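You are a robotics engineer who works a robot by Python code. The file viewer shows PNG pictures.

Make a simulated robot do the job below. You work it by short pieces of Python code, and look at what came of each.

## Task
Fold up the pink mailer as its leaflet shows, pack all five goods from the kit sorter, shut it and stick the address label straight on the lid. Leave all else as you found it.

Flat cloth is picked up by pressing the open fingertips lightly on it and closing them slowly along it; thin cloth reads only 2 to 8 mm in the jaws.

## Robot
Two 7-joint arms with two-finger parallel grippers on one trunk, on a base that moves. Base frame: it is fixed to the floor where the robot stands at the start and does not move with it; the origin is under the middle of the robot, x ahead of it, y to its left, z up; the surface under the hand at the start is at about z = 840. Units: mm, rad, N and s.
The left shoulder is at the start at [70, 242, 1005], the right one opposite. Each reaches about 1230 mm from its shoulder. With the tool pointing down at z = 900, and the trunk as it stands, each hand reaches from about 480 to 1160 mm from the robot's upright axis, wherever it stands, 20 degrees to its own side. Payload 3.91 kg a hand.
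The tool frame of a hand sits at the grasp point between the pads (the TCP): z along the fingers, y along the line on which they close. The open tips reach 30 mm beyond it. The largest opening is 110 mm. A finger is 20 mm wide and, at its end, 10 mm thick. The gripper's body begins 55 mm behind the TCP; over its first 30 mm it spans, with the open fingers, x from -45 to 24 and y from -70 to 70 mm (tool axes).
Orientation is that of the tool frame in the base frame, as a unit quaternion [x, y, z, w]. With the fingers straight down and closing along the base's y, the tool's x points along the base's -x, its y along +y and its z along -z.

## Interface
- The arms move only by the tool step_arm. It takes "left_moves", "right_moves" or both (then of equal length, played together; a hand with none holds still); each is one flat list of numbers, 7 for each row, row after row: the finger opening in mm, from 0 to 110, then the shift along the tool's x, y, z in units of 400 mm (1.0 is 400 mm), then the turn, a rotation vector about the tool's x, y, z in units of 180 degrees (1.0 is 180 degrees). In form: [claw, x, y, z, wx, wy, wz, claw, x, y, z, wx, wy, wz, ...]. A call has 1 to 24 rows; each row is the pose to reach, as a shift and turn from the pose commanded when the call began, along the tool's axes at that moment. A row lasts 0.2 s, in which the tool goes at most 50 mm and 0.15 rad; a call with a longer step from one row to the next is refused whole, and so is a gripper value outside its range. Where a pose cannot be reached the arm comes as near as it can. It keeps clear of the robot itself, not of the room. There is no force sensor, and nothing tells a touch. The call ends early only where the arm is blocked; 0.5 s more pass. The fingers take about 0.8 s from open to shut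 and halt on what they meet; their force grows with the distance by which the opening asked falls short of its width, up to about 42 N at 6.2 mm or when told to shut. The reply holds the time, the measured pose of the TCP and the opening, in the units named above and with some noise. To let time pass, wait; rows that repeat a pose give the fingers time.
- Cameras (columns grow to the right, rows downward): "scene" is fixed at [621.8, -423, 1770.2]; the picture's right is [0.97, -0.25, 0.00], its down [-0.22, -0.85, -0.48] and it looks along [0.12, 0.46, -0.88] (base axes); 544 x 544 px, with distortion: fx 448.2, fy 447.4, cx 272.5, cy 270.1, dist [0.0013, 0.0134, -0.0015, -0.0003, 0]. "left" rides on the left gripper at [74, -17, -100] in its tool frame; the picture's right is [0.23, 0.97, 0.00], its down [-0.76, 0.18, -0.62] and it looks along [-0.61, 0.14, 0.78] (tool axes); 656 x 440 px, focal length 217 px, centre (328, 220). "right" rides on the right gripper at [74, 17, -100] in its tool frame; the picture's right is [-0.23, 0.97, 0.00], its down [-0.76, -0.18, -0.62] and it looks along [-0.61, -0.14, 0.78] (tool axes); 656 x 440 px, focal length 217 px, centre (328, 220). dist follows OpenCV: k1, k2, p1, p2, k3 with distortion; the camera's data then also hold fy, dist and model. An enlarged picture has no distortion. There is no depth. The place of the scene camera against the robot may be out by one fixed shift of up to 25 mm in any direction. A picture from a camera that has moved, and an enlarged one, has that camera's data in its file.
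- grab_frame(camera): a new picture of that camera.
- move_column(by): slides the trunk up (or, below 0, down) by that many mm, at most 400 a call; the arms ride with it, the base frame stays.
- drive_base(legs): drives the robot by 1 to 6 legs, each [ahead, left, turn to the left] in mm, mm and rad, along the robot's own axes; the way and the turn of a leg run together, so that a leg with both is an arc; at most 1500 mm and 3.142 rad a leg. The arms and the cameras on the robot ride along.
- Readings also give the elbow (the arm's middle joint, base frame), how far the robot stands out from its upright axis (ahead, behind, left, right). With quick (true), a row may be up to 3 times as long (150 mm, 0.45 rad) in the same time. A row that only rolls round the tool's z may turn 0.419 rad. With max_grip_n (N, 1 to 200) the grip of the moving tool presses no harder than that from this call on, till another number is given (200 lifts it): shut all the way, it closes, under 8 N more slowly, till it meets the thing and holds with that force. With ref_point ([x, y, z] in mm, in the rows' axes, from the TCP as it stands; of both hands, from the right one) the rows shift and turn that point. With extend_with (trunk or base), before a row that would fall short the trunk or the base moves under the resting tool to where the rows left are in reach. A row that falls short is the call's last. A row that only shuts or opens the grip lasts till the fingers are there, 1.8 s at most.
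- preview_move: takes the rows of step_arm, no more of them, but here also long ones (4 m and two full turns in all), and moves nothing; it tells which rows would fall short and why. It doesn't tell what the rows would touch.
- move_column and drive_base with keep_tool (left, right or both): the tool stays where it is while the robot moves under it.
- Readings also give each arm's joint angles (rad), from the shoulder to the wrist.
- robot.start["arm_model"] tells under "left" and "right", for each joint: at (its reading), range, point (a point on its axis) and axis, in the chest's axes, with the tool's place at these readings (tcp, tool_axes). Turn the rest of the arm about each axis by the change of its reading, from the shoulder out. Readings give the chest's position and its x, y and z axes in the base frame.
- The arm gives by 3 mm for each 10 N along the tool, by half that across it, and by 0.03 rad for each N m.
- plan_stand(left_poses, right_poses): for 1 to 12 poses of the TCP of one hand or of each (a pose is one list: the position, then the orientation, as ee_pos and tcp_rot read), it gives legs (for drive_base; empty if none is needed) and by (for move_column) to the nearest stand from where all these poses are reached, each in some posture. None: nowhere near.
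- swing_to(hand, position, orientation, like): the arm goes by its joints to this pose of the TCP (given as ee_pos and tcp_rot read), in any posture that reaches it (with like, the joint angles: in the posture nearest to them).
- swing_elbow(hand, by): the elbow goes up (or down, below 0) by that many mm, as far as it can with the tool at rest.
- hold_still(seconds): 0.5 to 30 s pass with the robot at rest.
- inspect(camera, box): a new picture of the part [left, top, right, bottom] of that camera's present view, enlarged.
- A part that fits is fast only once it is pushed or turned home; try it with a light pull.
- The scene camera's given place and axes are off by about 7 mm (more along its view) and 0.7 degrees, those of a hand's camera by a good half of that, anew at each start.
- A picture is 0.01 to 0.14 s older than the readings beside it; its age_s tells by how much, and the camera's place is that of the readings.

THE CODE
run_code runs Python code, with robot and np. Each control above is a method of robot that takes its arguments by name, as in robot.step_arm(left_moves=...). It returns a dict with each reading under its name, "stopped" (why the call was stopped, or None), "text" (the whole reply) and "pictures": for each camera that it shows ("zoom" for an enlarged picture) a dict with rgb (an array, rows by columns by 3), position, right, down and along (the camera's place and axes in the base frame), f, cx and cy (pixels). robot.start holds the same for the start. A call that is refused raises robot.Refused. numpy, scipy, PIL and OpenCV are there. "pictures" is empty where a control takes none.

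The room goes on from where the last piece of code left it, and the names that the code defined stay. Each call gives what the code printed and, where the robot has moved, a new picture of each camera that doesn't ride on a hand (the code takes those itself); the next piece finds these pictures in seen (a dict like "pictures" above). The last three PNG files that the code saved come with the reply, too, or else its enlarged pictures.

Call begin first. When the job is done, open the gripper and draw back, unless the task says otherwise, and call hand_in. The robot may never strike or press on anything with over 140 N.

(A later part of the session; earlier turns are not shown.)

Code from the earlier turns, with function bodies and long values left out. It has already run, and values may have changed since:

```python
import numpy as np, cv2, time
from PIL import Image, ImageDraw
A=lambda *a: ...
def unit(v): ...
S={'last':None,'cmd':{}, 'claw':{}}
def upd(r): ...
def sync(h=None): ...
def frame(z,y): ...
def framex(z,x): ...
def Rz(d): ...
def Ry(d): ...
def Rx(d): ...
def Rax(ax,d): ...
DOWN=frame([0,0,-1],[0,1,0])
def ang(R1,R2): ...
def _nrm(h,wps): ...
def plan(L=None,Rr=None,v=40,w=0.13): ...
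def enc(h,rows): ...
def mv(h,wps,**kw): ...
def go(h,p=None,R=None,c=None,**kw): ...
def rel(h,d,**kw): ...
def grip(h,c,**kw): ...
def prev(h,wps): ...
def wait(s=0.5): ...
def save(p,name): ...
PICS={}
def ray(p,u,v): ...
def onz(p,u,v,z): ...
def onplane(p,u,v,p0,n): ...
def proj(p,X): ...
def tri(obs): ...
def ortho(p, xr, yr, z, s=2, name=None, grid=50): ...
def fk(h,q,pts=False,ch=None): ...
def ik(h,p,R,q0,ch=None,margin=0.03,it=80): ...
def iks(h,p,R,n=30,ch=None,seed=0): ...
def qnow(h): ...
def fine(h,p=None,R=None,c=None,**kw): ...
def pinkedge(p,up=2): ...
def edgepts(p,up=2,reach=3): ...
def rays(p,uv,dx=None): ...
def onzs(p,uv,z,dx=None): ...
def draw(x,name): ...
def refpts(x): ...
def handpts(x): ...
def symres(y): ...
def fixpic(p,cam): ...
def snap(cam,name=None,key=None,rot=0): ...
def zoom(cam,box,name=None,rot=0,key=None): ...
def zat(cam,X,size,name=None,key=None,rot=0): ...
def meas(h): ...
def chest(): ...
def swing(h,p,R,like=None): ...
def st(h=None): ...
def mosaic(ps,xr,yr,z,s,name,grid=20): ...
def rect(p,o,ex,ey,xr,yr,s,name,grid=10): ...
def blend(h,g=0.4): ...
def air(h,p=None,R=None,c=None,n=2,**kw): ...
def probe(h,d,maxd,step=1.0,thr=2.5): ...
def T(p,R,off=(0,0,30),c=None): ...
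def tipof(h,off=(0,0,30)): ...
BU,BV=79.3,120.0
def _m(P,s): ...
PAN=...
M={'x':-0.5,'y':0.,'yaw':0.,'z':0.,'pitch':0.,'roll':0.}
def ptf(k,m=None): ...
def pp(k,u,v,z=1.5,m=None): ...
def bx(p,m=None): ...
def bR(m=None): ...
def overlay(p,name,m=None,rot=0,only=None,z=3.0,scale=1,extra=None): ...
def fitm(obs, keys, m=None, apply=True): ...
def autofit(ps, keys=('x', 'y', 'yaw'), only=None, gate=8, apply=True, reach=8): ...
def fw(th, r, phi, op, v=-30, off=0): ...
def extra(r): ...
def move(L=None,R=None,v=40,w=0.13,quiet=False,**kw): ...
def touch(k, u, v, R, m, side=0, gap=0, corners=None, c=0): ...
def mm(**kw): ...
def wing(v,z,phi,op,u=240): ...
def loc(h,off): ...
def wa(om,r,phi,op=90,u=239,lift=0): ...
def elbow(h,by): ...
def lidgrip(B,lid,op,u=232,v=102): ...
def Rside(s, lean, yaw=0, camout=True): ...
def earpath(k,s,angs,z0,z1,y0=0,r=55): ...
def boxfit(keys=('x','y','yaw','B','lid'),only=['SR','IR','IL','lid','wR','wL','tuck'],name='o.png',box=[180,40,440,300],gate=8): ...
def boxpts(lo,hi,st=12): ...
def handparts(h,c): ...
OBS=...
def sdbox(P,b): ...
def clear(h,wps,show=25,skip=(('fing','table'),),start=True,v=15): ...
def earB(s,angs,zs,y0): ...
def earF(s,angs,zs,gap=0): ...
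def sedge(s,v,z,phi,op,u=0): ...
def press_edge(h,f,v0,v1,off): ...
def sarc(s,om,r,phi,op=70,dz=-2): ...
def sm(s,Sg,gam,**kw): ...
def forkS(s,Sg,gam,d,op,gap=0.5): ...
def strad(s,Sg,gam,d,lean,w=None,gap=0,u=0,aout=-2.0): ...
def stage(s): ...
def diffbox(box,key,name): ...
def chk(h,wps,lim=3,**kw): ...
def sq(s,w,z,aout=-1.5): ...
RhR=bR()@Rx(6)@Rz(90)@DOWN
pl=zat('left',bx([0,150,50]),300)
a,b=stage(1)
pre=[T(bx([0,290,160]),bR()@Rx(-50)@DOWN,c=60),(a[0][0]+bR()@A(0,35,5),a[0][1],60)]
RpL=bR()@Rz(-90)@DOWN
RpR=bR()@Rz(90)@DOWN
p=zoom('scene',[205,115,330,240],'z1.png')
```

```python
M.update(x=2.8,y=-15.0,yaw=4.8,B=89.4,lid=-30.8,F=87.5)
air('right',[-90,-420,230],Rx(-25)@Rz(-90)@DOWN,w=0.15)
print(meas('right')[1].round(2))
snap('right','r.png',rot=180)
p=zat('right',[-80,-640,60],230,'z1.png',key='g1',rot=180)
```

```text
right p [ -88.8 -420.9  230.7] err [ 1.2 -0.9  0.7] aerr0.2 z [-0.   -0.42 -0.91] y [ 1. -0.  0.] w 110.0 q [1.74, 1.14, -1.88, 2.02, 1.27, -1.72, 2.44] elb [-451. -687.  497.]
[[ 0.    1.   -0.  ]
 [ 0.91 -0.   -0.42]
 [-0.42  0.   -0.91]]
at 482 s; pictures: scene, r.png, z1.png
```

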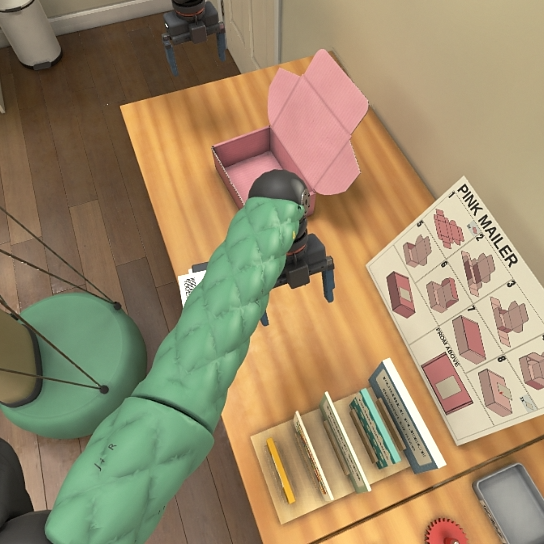

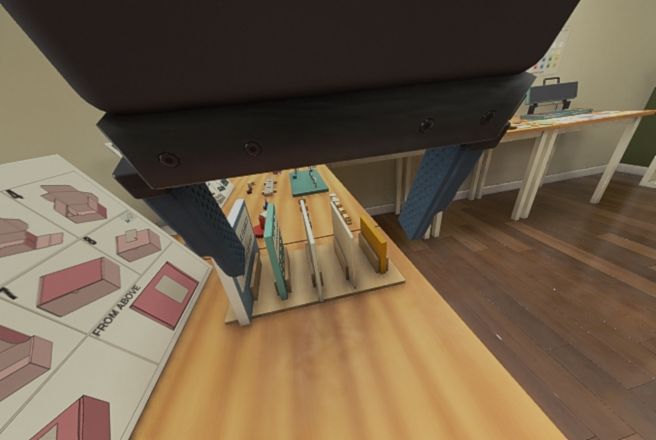

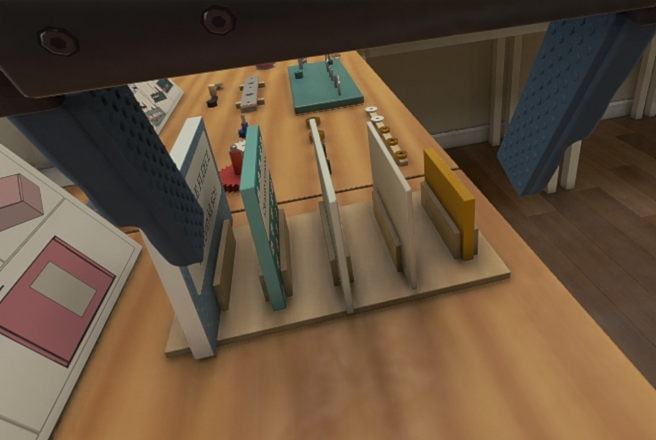

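```python
p=zoom('scene',[240,340,460,544],key='g0'); Image.fromarray(p['rgb']).resize((1088,1088),Image.BICUBIC).save('z0.png')
air('right',[-50,-500,230],Rx(-12)@Rz(-90)@DOWN,w=0.15)
p=zat('right',[-70,-620,70],230,key='g2'); Image.fromarray(p['rgb']).resize((1312,880),Image.BICUBIC).save('z2.png')
air('right',[-250,-640,250],Ry(-15)@DOWN,w=0.15)
p=zat('right',[-70,-645,70],230,key='g3'); Image.fromarray(p['rgb']).resize((1312,880),Image.BICUBIC).save('z3.png')
```

```text
right p [ -50.  -500.2  229.5] err [-0.  -0.2 -0.5] aerr0.2 z [ 0.   -0.21 -0.98] y [1. 0. 0.] w 110.0 q [1.71, 1.23, -1.83, 1.84, 1.4, -1.55, 2.18] elb [-491. -707.  486.]
right p [-248.7 -640.5  251.3] err [ 1.3 -0.5  1.3] aerr0.2 z [ 0.26 -0.   -0.97] y [-0.  1. -0.] w 110.0 q [1.73, 1.81, -1.74, 2.1, 1.45, -1.31, 0.29] elb [-797. -740.  438.]
at 487 s; pictures: scene, z0.png, z2.png, z3.png
```

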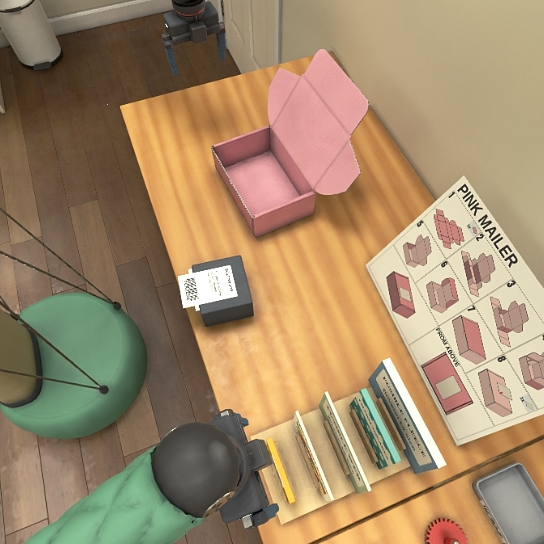

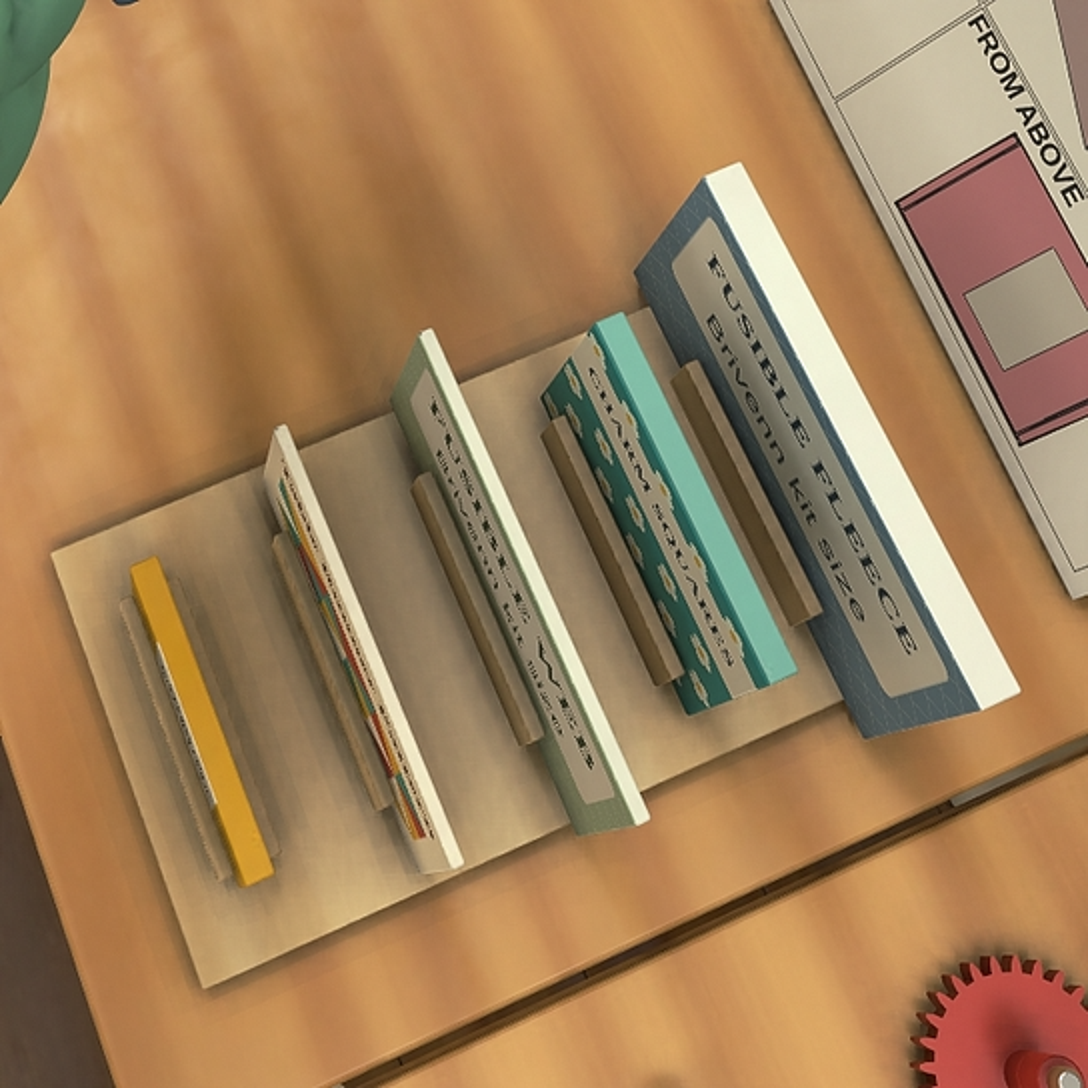

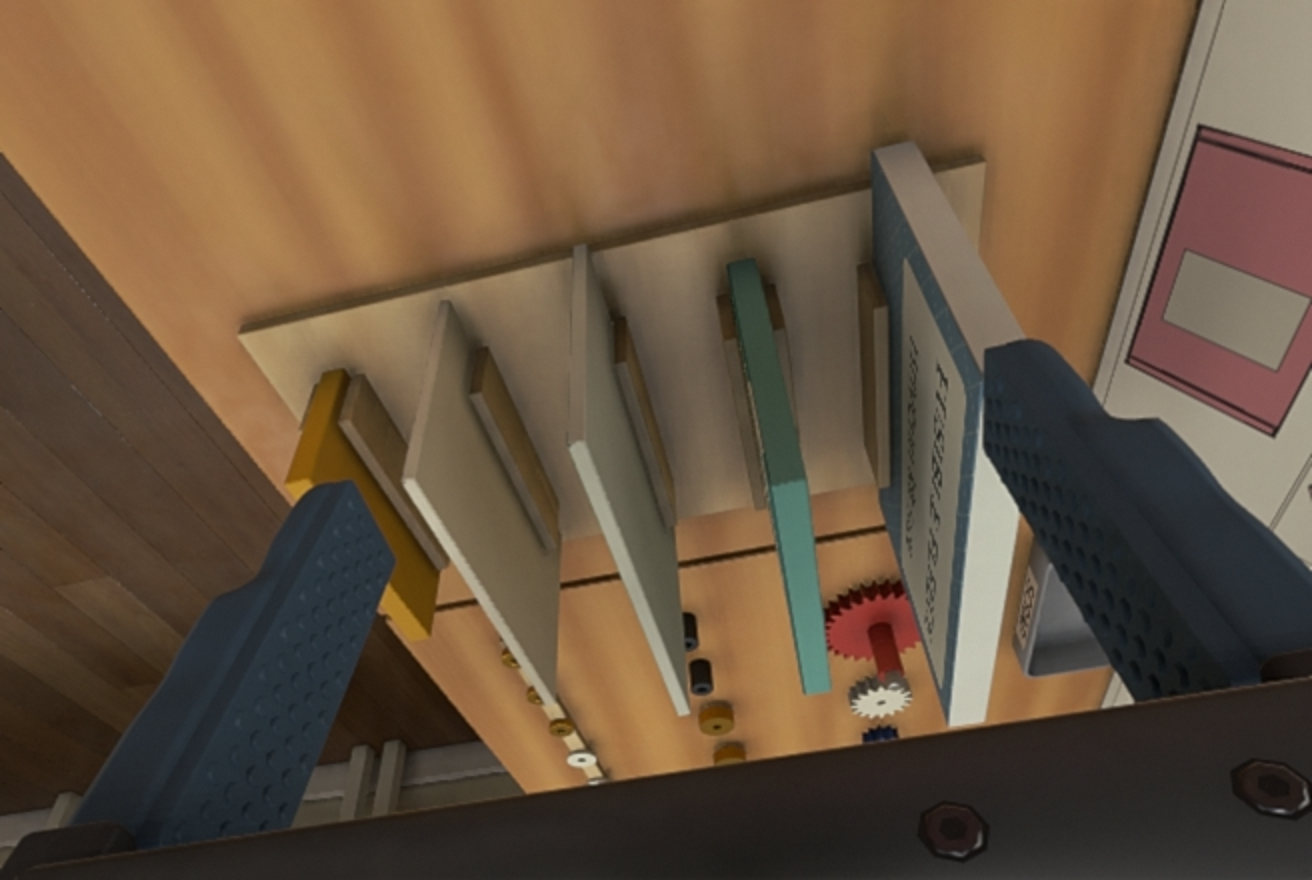

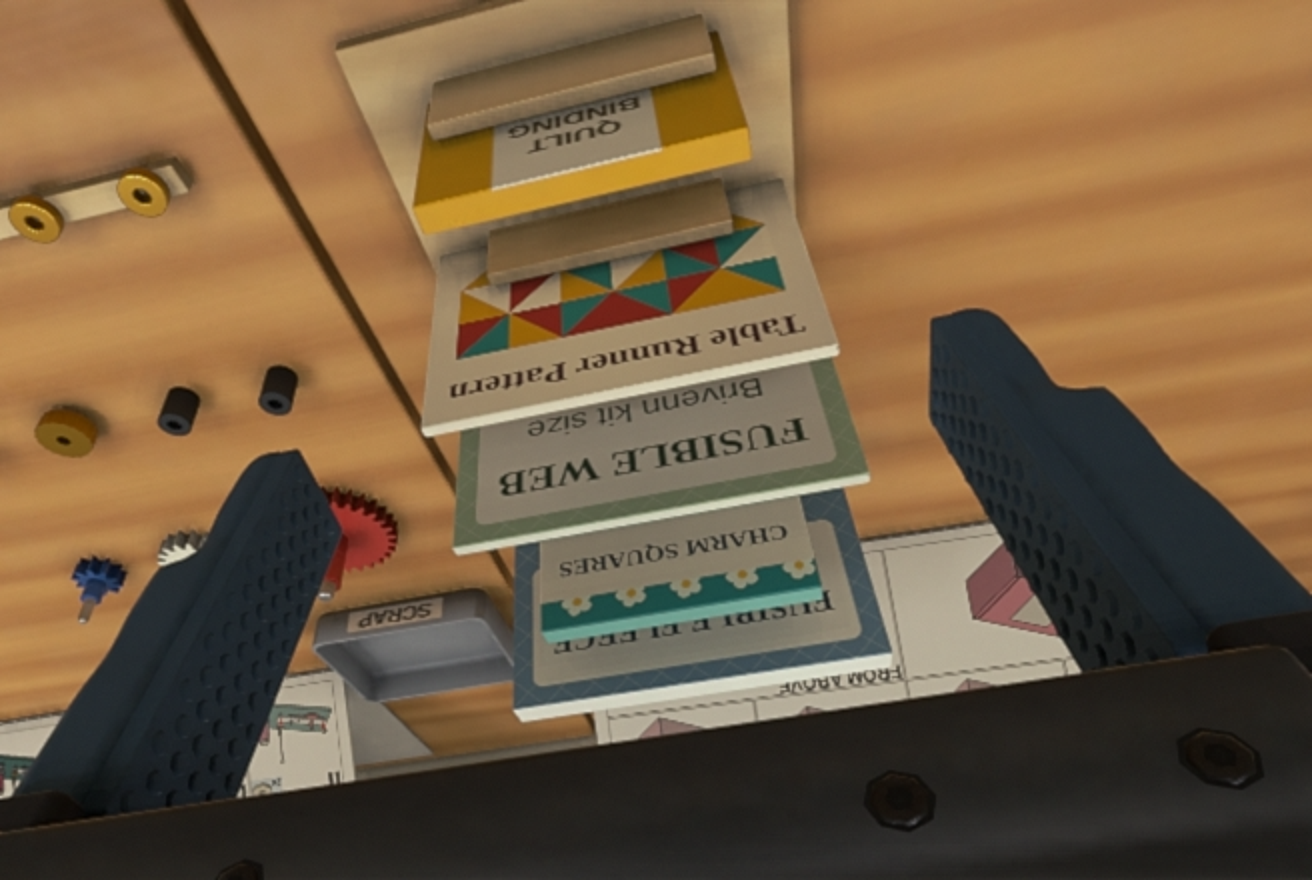

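```python
def t2(*o): 
    X,e=tri([(PICS[k],(u+.5)/2-.5,(v+.5)/2-.5) for k,u,v in o]); return X,e
D={'fleece':[[('g0',706,176),('g3',891,653)],[('g0',741,162),('g3',892,666)],[('g0',981,711),('g3',514,710),('g2',949,727)],[('g0',1021,691),('g3',521,722),('g2',984,721)],[('g0',634,272),('g2',871,151)]],
'charm':[[('g0',592,323),('g3',821,587),('g2',773,485)],[('g0',624,311),('g3',822,600),('g2',807,480)],[('g0',764,688),('g3',543,631),('g2',803,694)],[('g0',798,673),('g3',547,643),('g2',830,690)],[('g0',541,397),('g2',727,264)]],
'web':[[('g0',419,332),('g3',868,473),('g2',568,446)],[('g0',431,328),('g3',869,482),('g2',584,441)],[('g0',636,826),('g3',453,547),('g2',679,716)],[('g0',649,821),('g3',457,555),('g2',690,713)],[('g0',390,398),('g2',574,247)]],
'pattern':[[('g0',275,428),('g3',837,344),('g2',403,484)],[('g0',286,424),('g3',838,354),('g2',416,479)],[('g0',452,869),('g3',421,427)],[('g0',464,864),('g3',427,437)],[('g0',264,473),('g2',441,302),('g3',783,181)]],
'binding':[[('g0',131,566),('g3',748,126),('g2',287,484)],[('g0',157,556),('g3',750,158)],[('g0',242,887),('g3',413,207),('g2',410,641)],[('g0',274,875),('g3',422,234),('g2',431,635)],[('g3',717,31),('g2',323,372)]]}
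G={}
for k,L in D.items():
    X=[t2(*o) for o in L]; print(k,[(x.round(1).tolist(),max(e)) for x,e in X]); G[k]=np.array([x for x,e in X])
```

```text
fleece [([28.9, -553.7, 141.7], 0.8), ([42.9, -553.1, 141.9], 0.2), ([26.0, -742.0, 144.8], 1.8), ([40.8, -742.1, 144.7], 1.9), ([25.2, -553.8, 16.6], 0.3)]
charm [([-31.3, -585.5, 136.5], 1.5), ([-20.3, -585.6, 136.9], 1.6), ([-32.5, -710.5, 136.5], 1.3), ([-20.8, -711.1, 136.4], 1.7), ([-31.6, -584.9, 16.4], 0.0)]
web [([-88.0, -564.6, 124.6], 2.2), ([-83.0, -564.4, 124.6], 1.6), ([-88.3, -732.2, 124.7], 2.3), ([-83.3, -732.4, 124.5], 1.7), ([-87.4, -563.5, 16.8], 0.2)]
pattern [([-147.3, -574.8, 114.7], 2.4), ([-142.7, -574.5, 114.2], 2.0), ([-146.4, -722.4, 110.9], 1.6), ([-142.1, -722.1, 111.9], 1.2), ([-146.5, -573.5, 13.1], 2.9)]
binding [([-209.6, -594.4, 79.3], 2.5), ([-197.9, -593.0, 72.5], 0.9), ([-210.5, -702.2, 80.3], 1.7), ([-199.7, -703.0, 78.8], 1.9), ([-210.7, -595.5, 10.9], 1.1)]
at 487 s; pictures: none, as the robot has not moved
```

```python
GD={'fleece':dict(u=34.7,v=-648,top=143,H=128,L=189,t=14.5),'charm':dict(u=-26.2,v=-648,top=136.5,H=123,L=125.5,t=11.4),
'web':dict(u=-85.7,v=-648.3,top=124.6,H=110,L=168,t=5),'pattern':dict(u=-144.6,v=-648.4,top=113,H=100,L=148,t=4.5),'binding':dict(u=-204.5,v=-648.3,top=78.5,H=65,L=108,t=11)}
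RP=Rz(-90.3)@DOWN
def pick(k,depth=22):
    g=GD[k]; g['depth']=depth
    mv('right',[T([g['u']-20,g['v']+60,230],RP,c=g['t']+26),T([g['u'],g['v'],200],RP)],w=0.15,quiet=True)
    air('right',*T([g['u'],g['v'],g['top']+12],RP)[:2],v=20)
    zat('right',[g['u'],g['v'],g['top']],170,'z1.png',rot=180)
def pick2(k):
    g=GD[k]
    mv('right',[T([g['u'],g['v'],g['top']-g['depth']],RP)],v=10)
    mv('right',[(None,None,0),(None,None,0)],max_grip_n=12); g['w']=S['last']['right_gripper_width']
    zat('right',[g['u'],g['v'],g['top']-20],200,'z2.png',rot=180)
    rel('right',[0,0,50],v=10); rel('right',[0,0,215-g['top']+g['H']-50],v=25)
pick('fleece')
```

```text
right p [  34.7 -648.1  185.4] err [-0.  -0.1  0.4] aerr0.1 z [-0.  0. -1.] y [ 1.   -0.01 -0.  ] w 40.2 q [1.6, 1.18, -1.75, 1.38, 1.61, -1.41, 1.76] elb [-469. -697.  459.]
at 493 s; pictures: scene, z1.png
```

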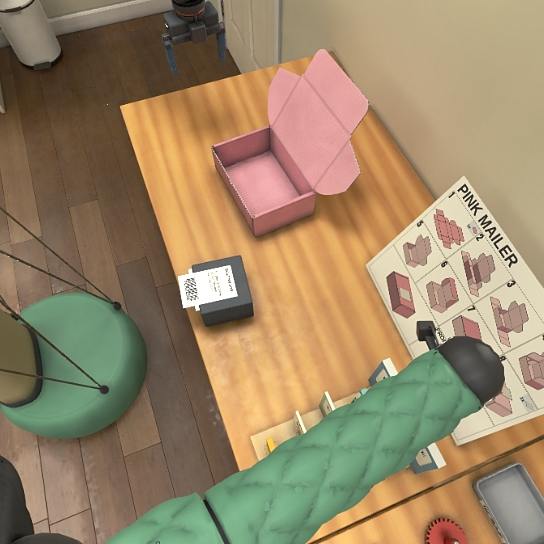

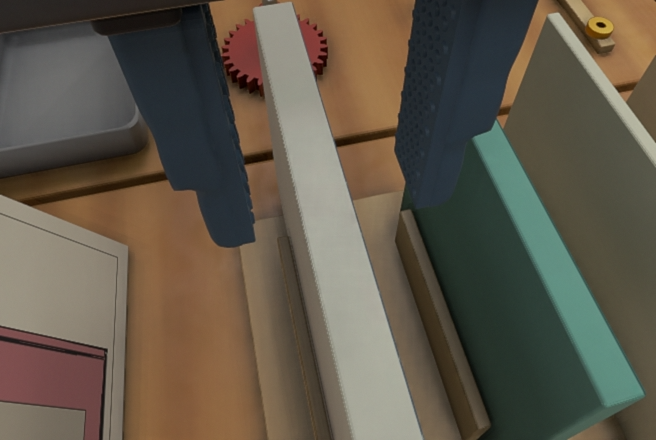

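```python
pick2('fleece')
mv('left',[T(bx([-30,235,150]),Rside(1,32,0),c=110)],w=0.15)
def carry(k):
    g=GD[k]; z=200+g['H']-g['depth']
    mv('right',[T([-40,-450,z],Rz(-45)@DOWN),T([-60,-250,z],Rz(20)@DOWN),T(bx([-40,0,z-30]),bR()@Rz(90)@DOWN)],v=30,w=0.13)
    air('right')
carry('fleece')
p=snap('left'); overlay(p,'z3.png',rot=180,scale=1.3,only=['base','F','B','SR','SL','lid'])
snap('right','r.png',rot=180)
```

```text
right p [  34.4 -648.9  150.1] err [-0.3 -0.9 -0.9] aerr0.1 z [-0.  0. -1.] y [ 1.   -0.01 -0.  ] w 40.2 q [1.53, 1.17, -1.74, 1.36, 1.6, -1.36, 1.75] elb [-464. -694.  455.]
right p [  34.4 -649.3  150.2] err [-0.3 -1.3 -0.8] aerr0.3 z [-0.  0. -1.] y [ 1.   -0.01 -0.  ] w 15.4 q [1.53, 1.17, -1.74, 1.36, 1.6, -1.36, 1.75] elb [-462. -694.  451.]
right p [  34.5 -648.   200.9] err [-0.2  0.  -0.1] aerr0.2 z [-0.  0. -1.] y [ 1.   -0.01 -0.  ] w 15.4 q [1.57, 1.18, -1.7, 1.38, 1.59, -1.44, 1.76] elb [-469. -694.  461.]
right p [  34.8 -648.1  350. ] err [ 0.1 -0.1 -1. ] aerr0.2 z [-0.  0. -1.] y [ 1.   -0.01 -0.  ] w 15.4 q [1.73, 1.19, -1.65, 1.38, 1.61, -1.65, 1.76] elb [-471. -699.  507.]
left p [-48.7 234.  175.4] err [-0.7  1.5 -0. ] aerr0.2 z [ 0.04 -0.52 -0.85] y [ 1.    0.08 -0.  ] w 109.8 q [1.29, 1.02, -1.46, 1.96, 1.7, -1.03, -0.65] elb [-387.  714.  386.]
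right p [-36.  -18.  305.3] err [ 1.   0.4 -0.7] aerr0.2 z [-0. -0. -1.] y [-1.   -0.08  0.  ] w 15.4 q [1.64, 0.6, -1.6, 1.87, 1.62, -1.56, -0.39] elb [-235. -486.  503.]
right p [-37.5 -19.3 304.6] err [-0.4 -1.  -1.4] aerr0.2 z [-0. -0. -1.] y [-1.   -0.08  0.  ] w 15.4 q [1.64, 0.6, -1.6, 1.87, 1.62, -1.56, -0.39] elb [-239. -486.  506.]
at 510 s; pictures: scene, z2.png, z3.png, r.png
```

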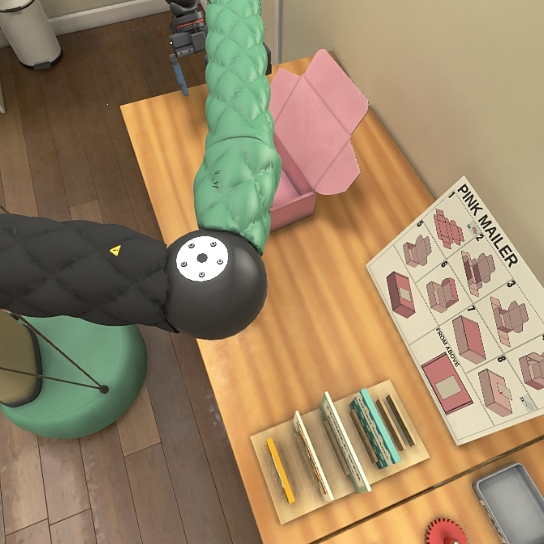

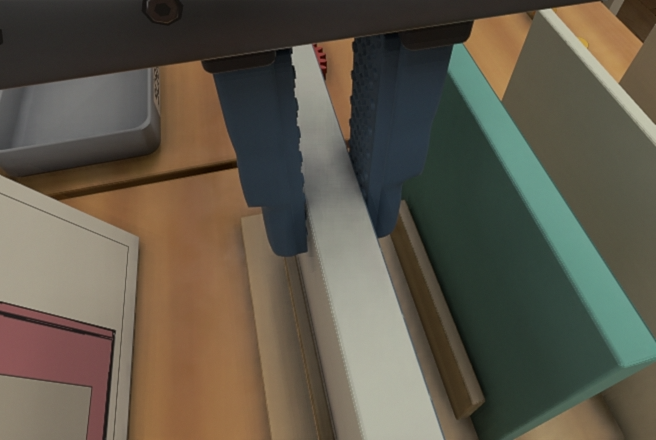

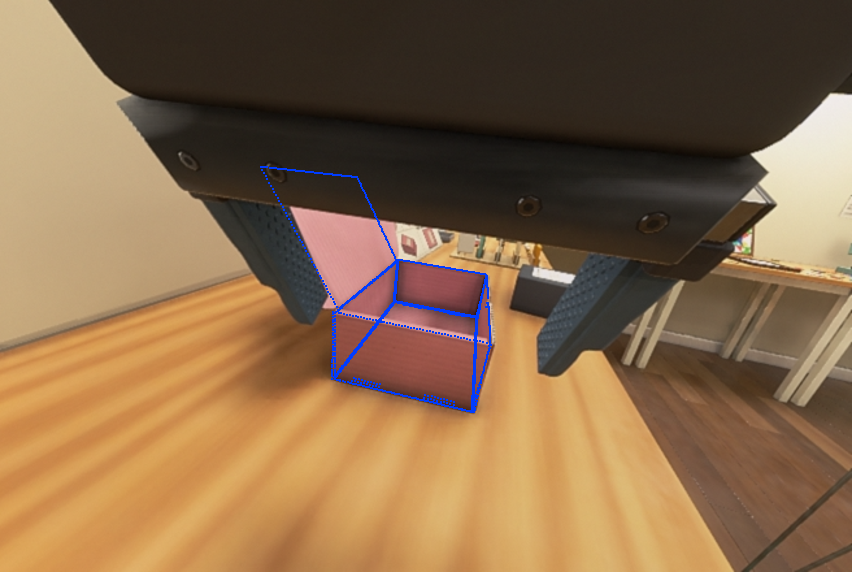

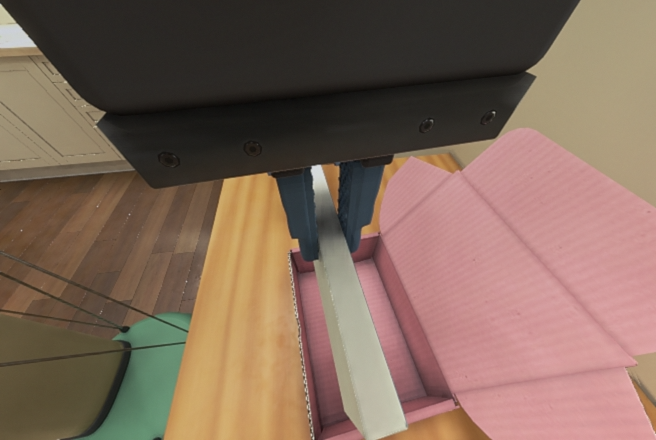

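```python
def boxobs(keys=('F','B','SL','SR','IL','IR','lid','tuck','wL','wR')):
    for k in list(OBS):
        if k.startswith('m_'): del OBS[k]
    for k in keys:
        P=np.array(PAN[k][3]); lo,hi=P.min(0),P.max(0); R,t=ptf(k)
        OBS['m_'+k]=(R@A(*(lo+hi)/2,1.5)+t,R,A(*(hi-lo)/2,1.5))
boxobs(); OBS['sorter']=(A(-86,-647,72),np.eye(3),A(150,90,72))
GD['fleece']['t']=15.6
def Rb(beta): return bR()@Ry(-(90-beta))@Rz(90)@DOWN
def lay(k,beta,z0,up=1.5,mg=3,du=0,v=0):
    g=GD[k]; b=np.radians(beta)
    return T(bx([77.8-g['t']*np.sin(b)-mg+du,v,z0+up]),Rb(beta),(0,g['t']/2,30-g['depth']+g['H']),0)
def minbeta(k,z0,need=5):
    for b in range(20,70):
        p,R,c=lay(k,b,z0); g=GD[k]
        d=min(sdbox(P@R.T+p,OBS['m_F']).min() for P in handparts('right',g['t']).values())
        d2=min(sdbox(P@R.T+p,OBS['m_F']).min() for P in handparts('right',g['t']+6).values())
        # must lie above the wall
        wall=bx([-BU,0,84]); y=(R.T@(wall-p))[1]
        if min(d,d2)>need and y>g['t']/2+14: return b
mv('left',[T(bx([-10,165,190]),Rside(1,8,0),c=110)],w=0.15)
z0=3.0; k='fleece'; b=minbeta(k,z0); print(b)
P=[lay(k,70,z0,up=110,du=-30),lay(k,58,z0,up=50,du=-10),lay(k,52,z0,up=15,du=-4),lay(k,45,z0,up=5,du=-1)]
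clear('right',P+[lay(k,b,z0)])
mv('right',P,v=15,w=0.1); air('right',v=5)
mv('right',[lay(k,b,z0)],v=5,w=0.05)
p=snap('left'); overlay(p,'z3.png',rot=180,scale=1.3,only=['base'])
snap('right','r.png',rot=180)
```

```text
left p [-21.4 151.6 217.2] err [-0.1 -1.1 -2.5] aerr0.4 z [ 0.   -0.14 -0.99] y [ 1.    0.08 -0.01] w 109.8 q [1.51, 0.76, -1.59, 1.89, 1.55, -1.39, -0.34] elb [-273.  617.  437.]
37
clear {('fing', 'm_F'): (18, 16), ('body', 'm_F'): (24, 16)} of 17
right p [-26.5 -17.9 109.2] err [-1.5 -0.6 -0.5] aerr0.4 z [ 0.7   0.06 -0.71] y [-0.71 -0.06 -0.7 ] w 15.4 q [1.39, 0.64, -1.82, 2.06, 0.45, -1.27, 0.04] elb [-258. -505.  379.]
right p [-24.8 -17.5 108.2] err [ 0.2 -0.2 -1.5] aerr0.2 z [ 0.71  0.06 -0.71] y [-0.7  -0.06 -0.71] w 15.4 q [1.39, 0.64, -1.82, 2.06, 0.44, -1.27, 0.04] elb [-256. -503.  378.]
right p [-36.1 -17.3  94.3] err [-0.5  1.   1.7] aerr0.3 z [ 0.8   0.07 -0.6 ] y [-0.6  -0.05 -0.8 ] w 15.4 q [1.33, 0.64, -1.84, 2.08, 0.22, -1.3, 0.12] elb [-265. -504.  350.]
at 518 s; pictures: scene, z3.png, r.png
```

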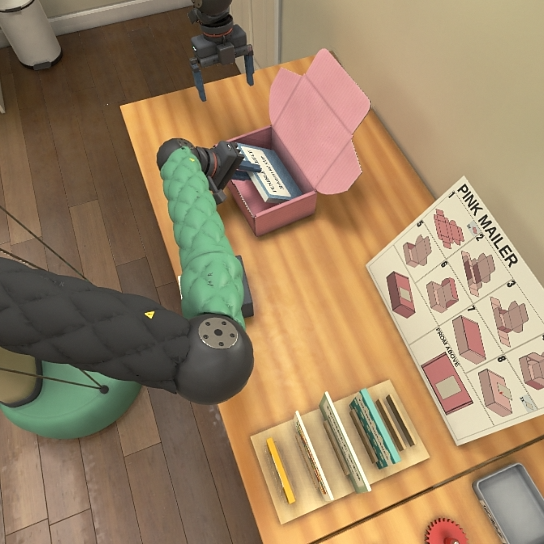

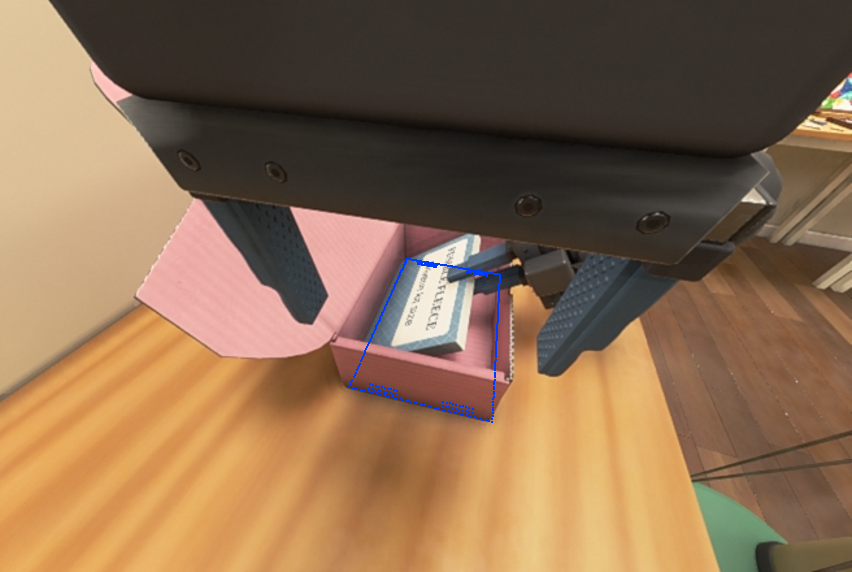

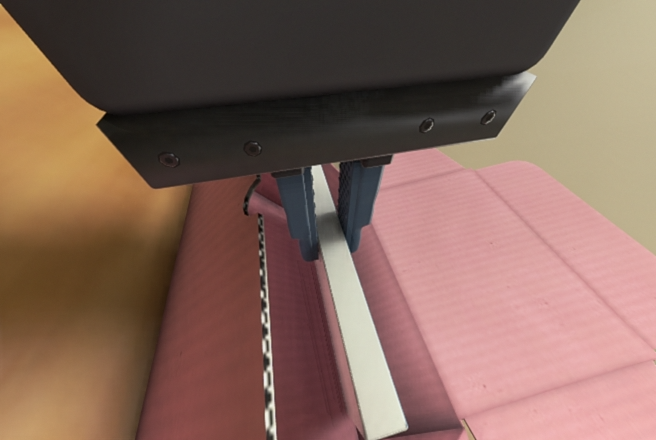

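```python
def edgepose(k,z0,beta,phi,w,e,du=0,zmin=None,mg=1):
    g=GD[k]; b=np.radians(beta)
    P=A(77.8-mg-g['t']*np.sin(b)-g['H']*np.cos(b)+du,0,z0+g['H']*np.sin(b))
    p,R,c=T(bx(P),Rb(90-phi),(0,w/2,30-e),w)
    if zmin is not None:
        low=min((p+R@A(0,w/2+a,30))[2] for a in (0,10))
        if low<zmin: p=p+A(0,0,zmin-low)
    return p,R,c
def letdown(k,z0,b,zmin,run=True):
    g=GD[k]; d=g['depth']
    P=[edgepose(k,z0,b,90-b,g['t']+6,d,du=-1),edgepose(k,z0,b,90-b,45,d,du=-1),edgepose(k,z0,b-2,44,75,d-3),edgepose(k,z0,min(b-5,30),32,100,15),edgepose(k,z0,24,22,110,13),edgepose(k,z0,17,14,110,12,du=1,zmin=zmin),edgepose(k,z0,11,10,110,11,du=1.5,zmin=zmin),edgepose(k,z0,6,9,110,8,du=1,zmin=zmin)]
    chk('right',P,lim=1,show=12)
    if run:
        mv('right',P[:5],v=4,w=0.05)
        snap('left','z1.png',rot=180)
        mv('right',P[5:],v=4,w=0.05)
        zat('left',bx([0,0,20]),200,'z2.png',rot=180)
        snap('right','r.png',rot=180)
p=snap('left'); autofit([p,zoom('scene',[180,40,440,300])],keys=('x','y','yaw'),only=['SL','lid','wR','wL','tuck','SR'],gate=5); boxobs()
letdown(k,z0,b,5)
```

```text
{'x': 6.5, 'y': -15.7, 'yaw': 4.8} 313 0.49
clear {('fing', 'm_F'): (4, 13), ('fing', 'm_B'): (8, 9), ('fing', 'm_lid'): (10, 8), ('body', 'm_F'): (7, 13)} of 14
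right p [  3.4 -14.6  90.8] err [-1.3  1.3 -0.6] aerr0.3 z [ 0.38  0.03 -0.93] y [-0.92 -0.07 -0.38] w 108.0 q [1.44, 0.58, -1.78, 1.88, 0.98, -1.22, -0.23] elb [-237. -482.  397.]
right p [  6.3 -14.9  46.7] err [ 0.1  0.8 -0. ] aerr0.2 z [ 0.16  0.01 -0.99] y [-0.98 -0.08 -0.16] w 108.0 q [1.4, 0.54, -1.78, 1.74, 1.21, -1.25, -0.38] elb [-230. -459.  378.]
at 525 s; pictures: scene, z1.png, z2.png, r.png
```

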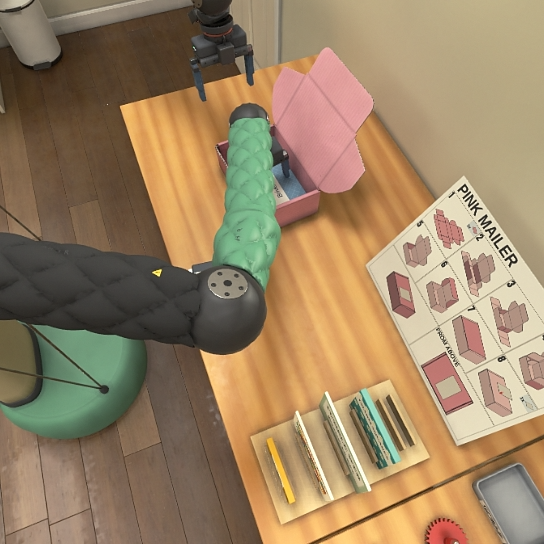

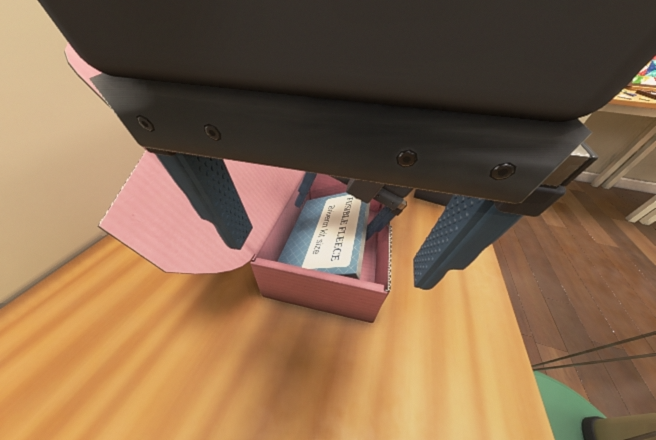

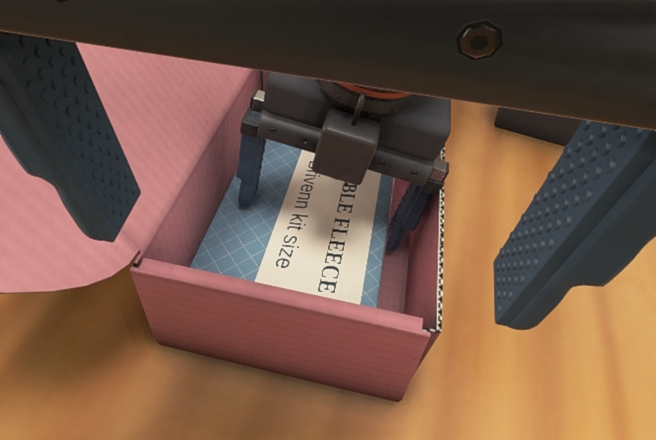

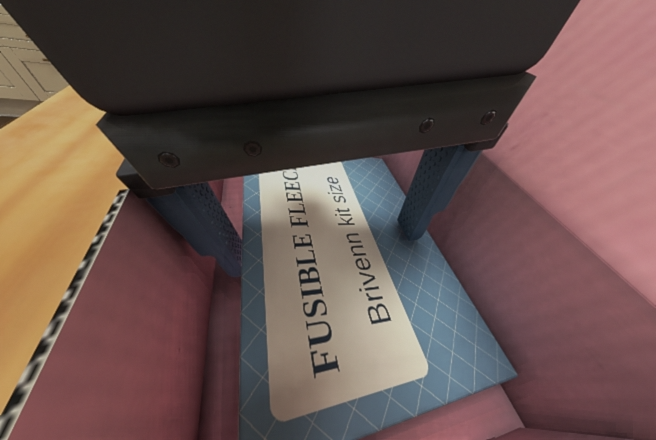

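```python
def leave(k,z0):
    p,R,c=S['cmd']['right'][0],S['cmd']['right'][1],110
    mv('right',[(p+bR()@A(-6,0,1),R,c)],v=2,quiet=True); 
    mv('right',[(p+bR()@A(-6,0,12),R,c),T(bx([-5,0,120]),Rb(88))],v=12,quiet=True)
    pr=snap('right'); pl=snap('left'); ps=zoom('scene',[180,40,440,300])
    autofit([pl,ps],keys=('x','y','yaw'),only=['SL','lid','wR','wL','tuck','SR'],gate=7); boxobs()
    overlay(pr,'r.png',rot=180,scale=1.3,only=['base']); PICS['top']=pr
def tosorter():
    mv('right',[T([-60,-200,200],Rz(30)@DOWN),T([-60,-420,230],Rz(-45)@DOWN)],v=35,w=0.15,quiet=True)
leave('fleece',3)
tosorter(); pick('charm')
```

```text
{'x': 9.8, 'y': -14.8, 'yaw': 5.0} 217 0.41
right p [ -26.2 -647.7  177.3] err [-0.   0.3 -1.2] aerr0.1 z [-0.  0. -1.] y [ 1.   -0.01 -0.  ] w 38.8 q [1.42, 1.29, -1.57, 1.53, 1.53, -1.41, 1.8] elb [-531. -722.  452.]
at 539 s; pictures: scene, r.png, z1.png
```

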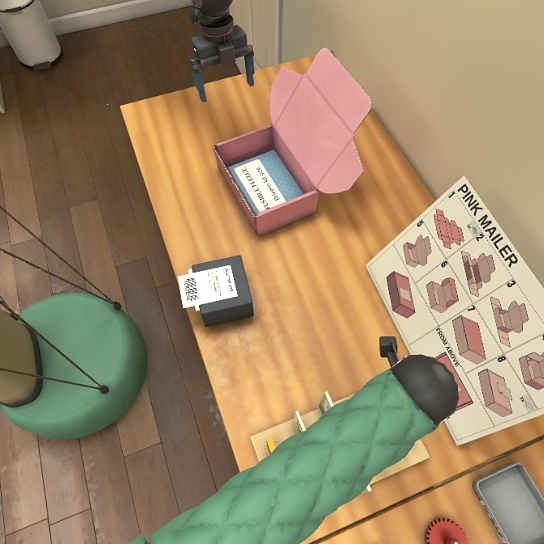

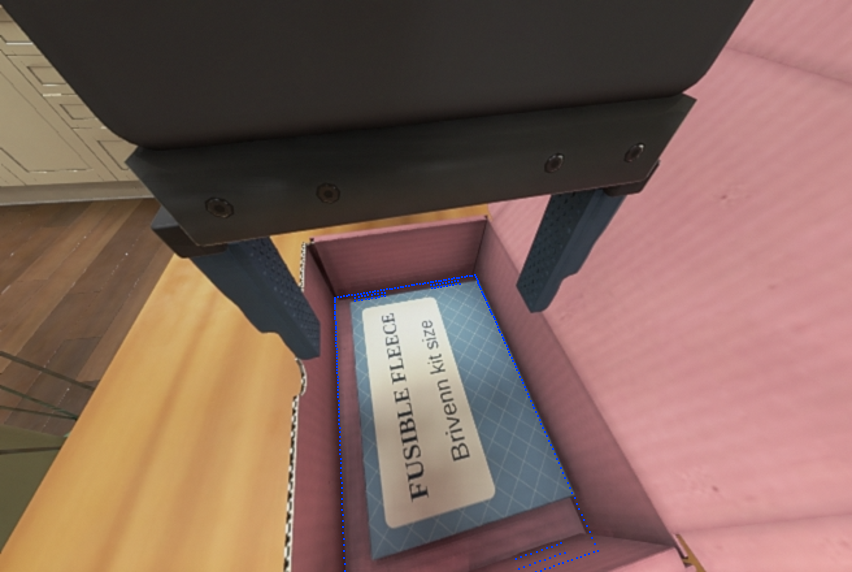

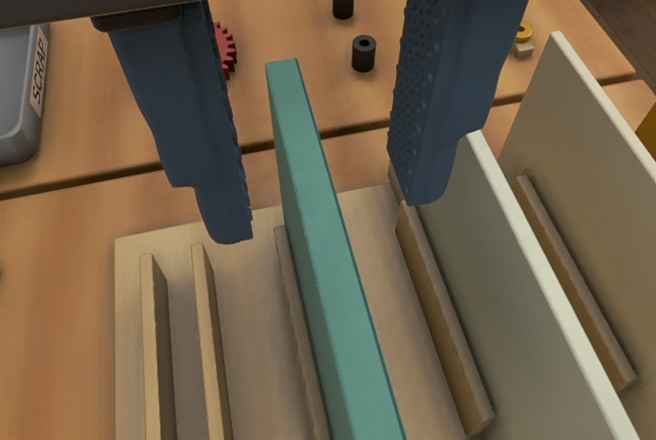

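```python
def unrot(u,v,sc=1.3,W=656,H=440): return W-1-((u+.5)/sc-.5),H-1-((v+.5)/sc-.5)
def tobox(X): return (bR().T@(A(X)-bx([0,0,0]))).round(1)
for uv in [(350,302),(477,281),(574,494),(373,558)]: print(tobox(onz(PICS['top'],*unrot(*uv),18.6)))
def pack(k,z0,mg=5):
    g=GD[k]; pick2(k); g['t']=max(g['t'],g['w']); carry(k)
    b=minbeta(k,z0); print('beta',b,'w',g['w'])
    P=[lay(k,70,z0,up=110-z0,du=-30,mg=mg),lay(k,58,z0,up=50,du=-10,mg=mg),lay(k,52,z0,up=15,du=-4,mg=mg),lay(k,45,z0,up=6,du=-1,mg=mg)]
    chk('right',P+[lay(k,b,z0,mg=mg)],lim=1,show=12)
    mv('right',P,v=15,w=0.1,quiet=True); air('right',v=5)
    mv('right',[lay(k,b,z0,mg=mg,up=2)],v=5,w=0.05)
    snap('left','z3.png',rot=180)
    return b
GD['charm']['H']=125
b=pack('charm',18.6)
```

```text
[-61.5  98.1  18.6]
[71.6 97.9 18.6]
[ 73.  -89.7  18.6]
[-59.8 -90.2  18.6]
right p [ -26.2 -648.1  144.7] err [ 0.  -0.1  0.2] aerr0.5 z [-0.01  0.   -1.  ] y [ 1.    0.   -0.01] w 37.4 q [1.37, 1.28, -1.58, 1.51, 1.53, -1.37, 1.79] elb [-521. -717.  445.]
right p [ -26.6 -648.   144.7] err [-0.4 -0.   0.2] aerr0.3 z [ 0. -0. -1.] y [ 1. -0.  0.] w 11.3 q [1.4, 1.28, -1.61, 1.51, 1.53, -1.36, 1.79] elb [-524. -719.  449.]
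right p [ -26.4 -647.6  193.4] err [-0.2  0.4 -1.1] aerr0.3 z [ 0. -0. -1.] y [ 1. -0.  0.] w 11.3 q [1.44, 1.3, -1.57, 1.53, 1.54, -1.44, 1.8] elb [-527. -718.  457.]
right p [ -27.7 -648.4  348.6] err [-1.5 -0.4  0.6] aerr0.3 z [ 0. -0. -1.] y [ 1. -0.  0.] w 11.3 q [1.62, 1.3, -1.5, 1.54, 1.58, -1.67, 1.8] elb [-531. -720.  490.]
right p [-30.1 -20.5 304. ] err [-0.1 -2.2  1. ] aerr0.2 z [ 0.  0. -1.] y [-1.   -0.09 -0.  ] w 11.3 q [1.55, 0.59, -1.51, 1.86, 1.56, -1.62, -0.4] elb [-238. -485.  479.]
right p [-30.5 -17.7 302.7] err [-0.5  0.6 -0.3] aerr0.2 z [-0.  0. -1.] y [-1.   -0.09  0.  ] w 11.3 q [1.54, 0.59, -1.51, 1.86, 1.56, -1.62, -0.4] elb [-237. -481.  475.]
beta 31 w 11.3
clear {} of 17
right p [-16.5 -17.4 121.5] err [-0.2 -0.3 -1.2] aerr0.5 z [ 0.7   0.07 -0.71] y [-0.7  -0.06 -0.71] w 11.3 q [1.29, 0.65, -1.71, 2.03, 0.42, -1.27, -0.05] elb [-270. -509.  360.]
right p [-34.  -18.3  93.7] err [ 0.2  0.3 -0.3] aerr0.2 z [ 0.85  0.08 -0.52] y [-0.52 -0.04 -0.86] w 11.3 q [1.21, 0.65, -1.76, 2.06, 0.04, -1.31, 0.09] elb [-286. -512.  318.]
at 561 s; pictures: scene, z2.png, z3.png
```

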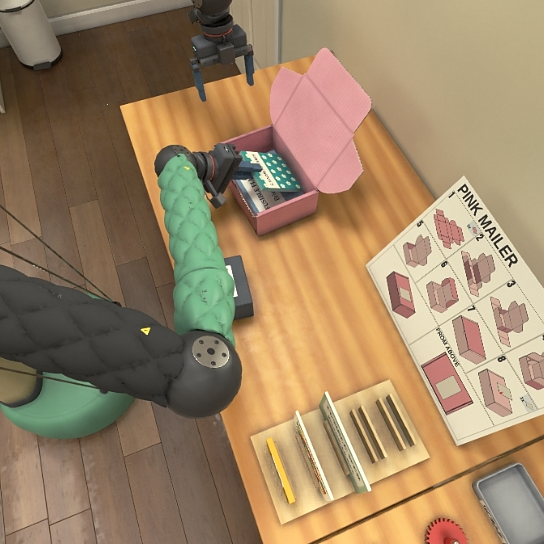

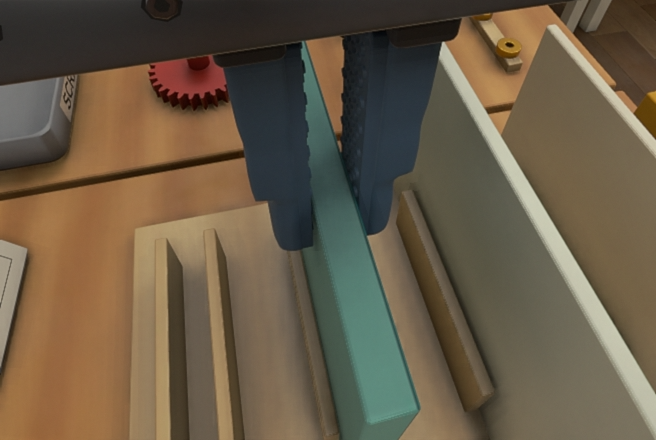

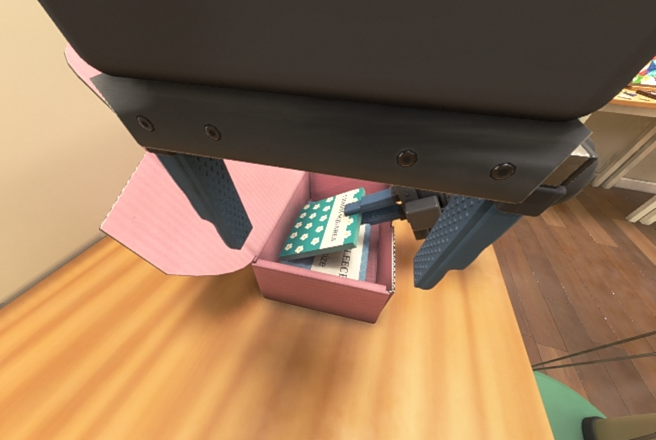

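```python
GD['charm']['H']=126; GD['web']['H']=114; GD['pattern']['H']=103; GD['binding']['H']=68
def letdown(k,z0,b,mg=3.5):
    g=GD[k]; d=g['depth']; zmin=z0+1.5
    E=lambda *a,**kw: edgepose(k,z0,*a,mg=mg,**kw)
    P=[E(b,90-b,g['t']+6,d,du=-1),E(b,90-b,40,d,du=-1),E(b-2,44,70,d-3),E(min(b-4,30),32,95,15),E(min(b-7,24),22,100,13,zmin=zmin),E(17,14,100,12,du=1,zmin=zmin),E(11,10,100,11,du=1.5,zmin=zmin),E(6,9,100,8,du=1,zmin=zmin)]
    chk('right',P,lim=1,show=12)
    mv('right',P,v=4,w=0.05)
    zat('left',bx([0,0,20]),200,'z2.png',rot=180)
def leave(k,z0):
    p,R,c=S['cmd']['right'][0],S['cmd']['right'][1],S['claw']['right']
    mv('right',[(p+bR()@A(-7,0,1),R,c)],v=2,quiet=True); 
    mv('right',[(p+bR()@A(-7,0,12),R,c),T(bx([-5,0,120]),Rb(88))],v=12,quiet=True)
    pr=snap('right'); pl=snap('left'); ps=zoom('scene',[180,40,440,300])
    autofit([pl,ps],keys=('x','y','yaw'),only=['SL','lid','wR','wL','tuck','SR'],gate=7); boxobs()
    overlay(pr,'r.png',rot=180,scale=1.3,only=['base']); PICS['top']=pr
letdown('charm',18.6,b); leave('charm',18.6)
tosorter(); pick('web')
```

```text
clear {('fing', 'm_F'): (6, 0)} of 14
right p [  6.1 -14.9  60.3] err [ 1.5  0.4 -1. ] aerr0.2 z [ 0.16  0.01 -0.99] y [-0.98 -0.09 -0.16] w 100.5 q [1.33, 0.55, -1.69, 1.74, 1.16, -1.3, -0.4] elb [-239. -463.  363.]
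{'x': 13.3, 'y': -14.6, 'yaw': 5.1} 222 0.5
right p [ -84.8 -647.6  167.2] err [0.9 0.7 0.6] aerr0.4 z [ 0.   -0.01 -1.  ] y [ 1.   -0.01  0.  ] w 31.3 q [1.28, 1.39, -1.47, 1.66, 1.49, -1.39, 1.84] elb [-582. -735.  455.]
at 582 s; pictures: scene, z2.png, r.png, z1.png
```

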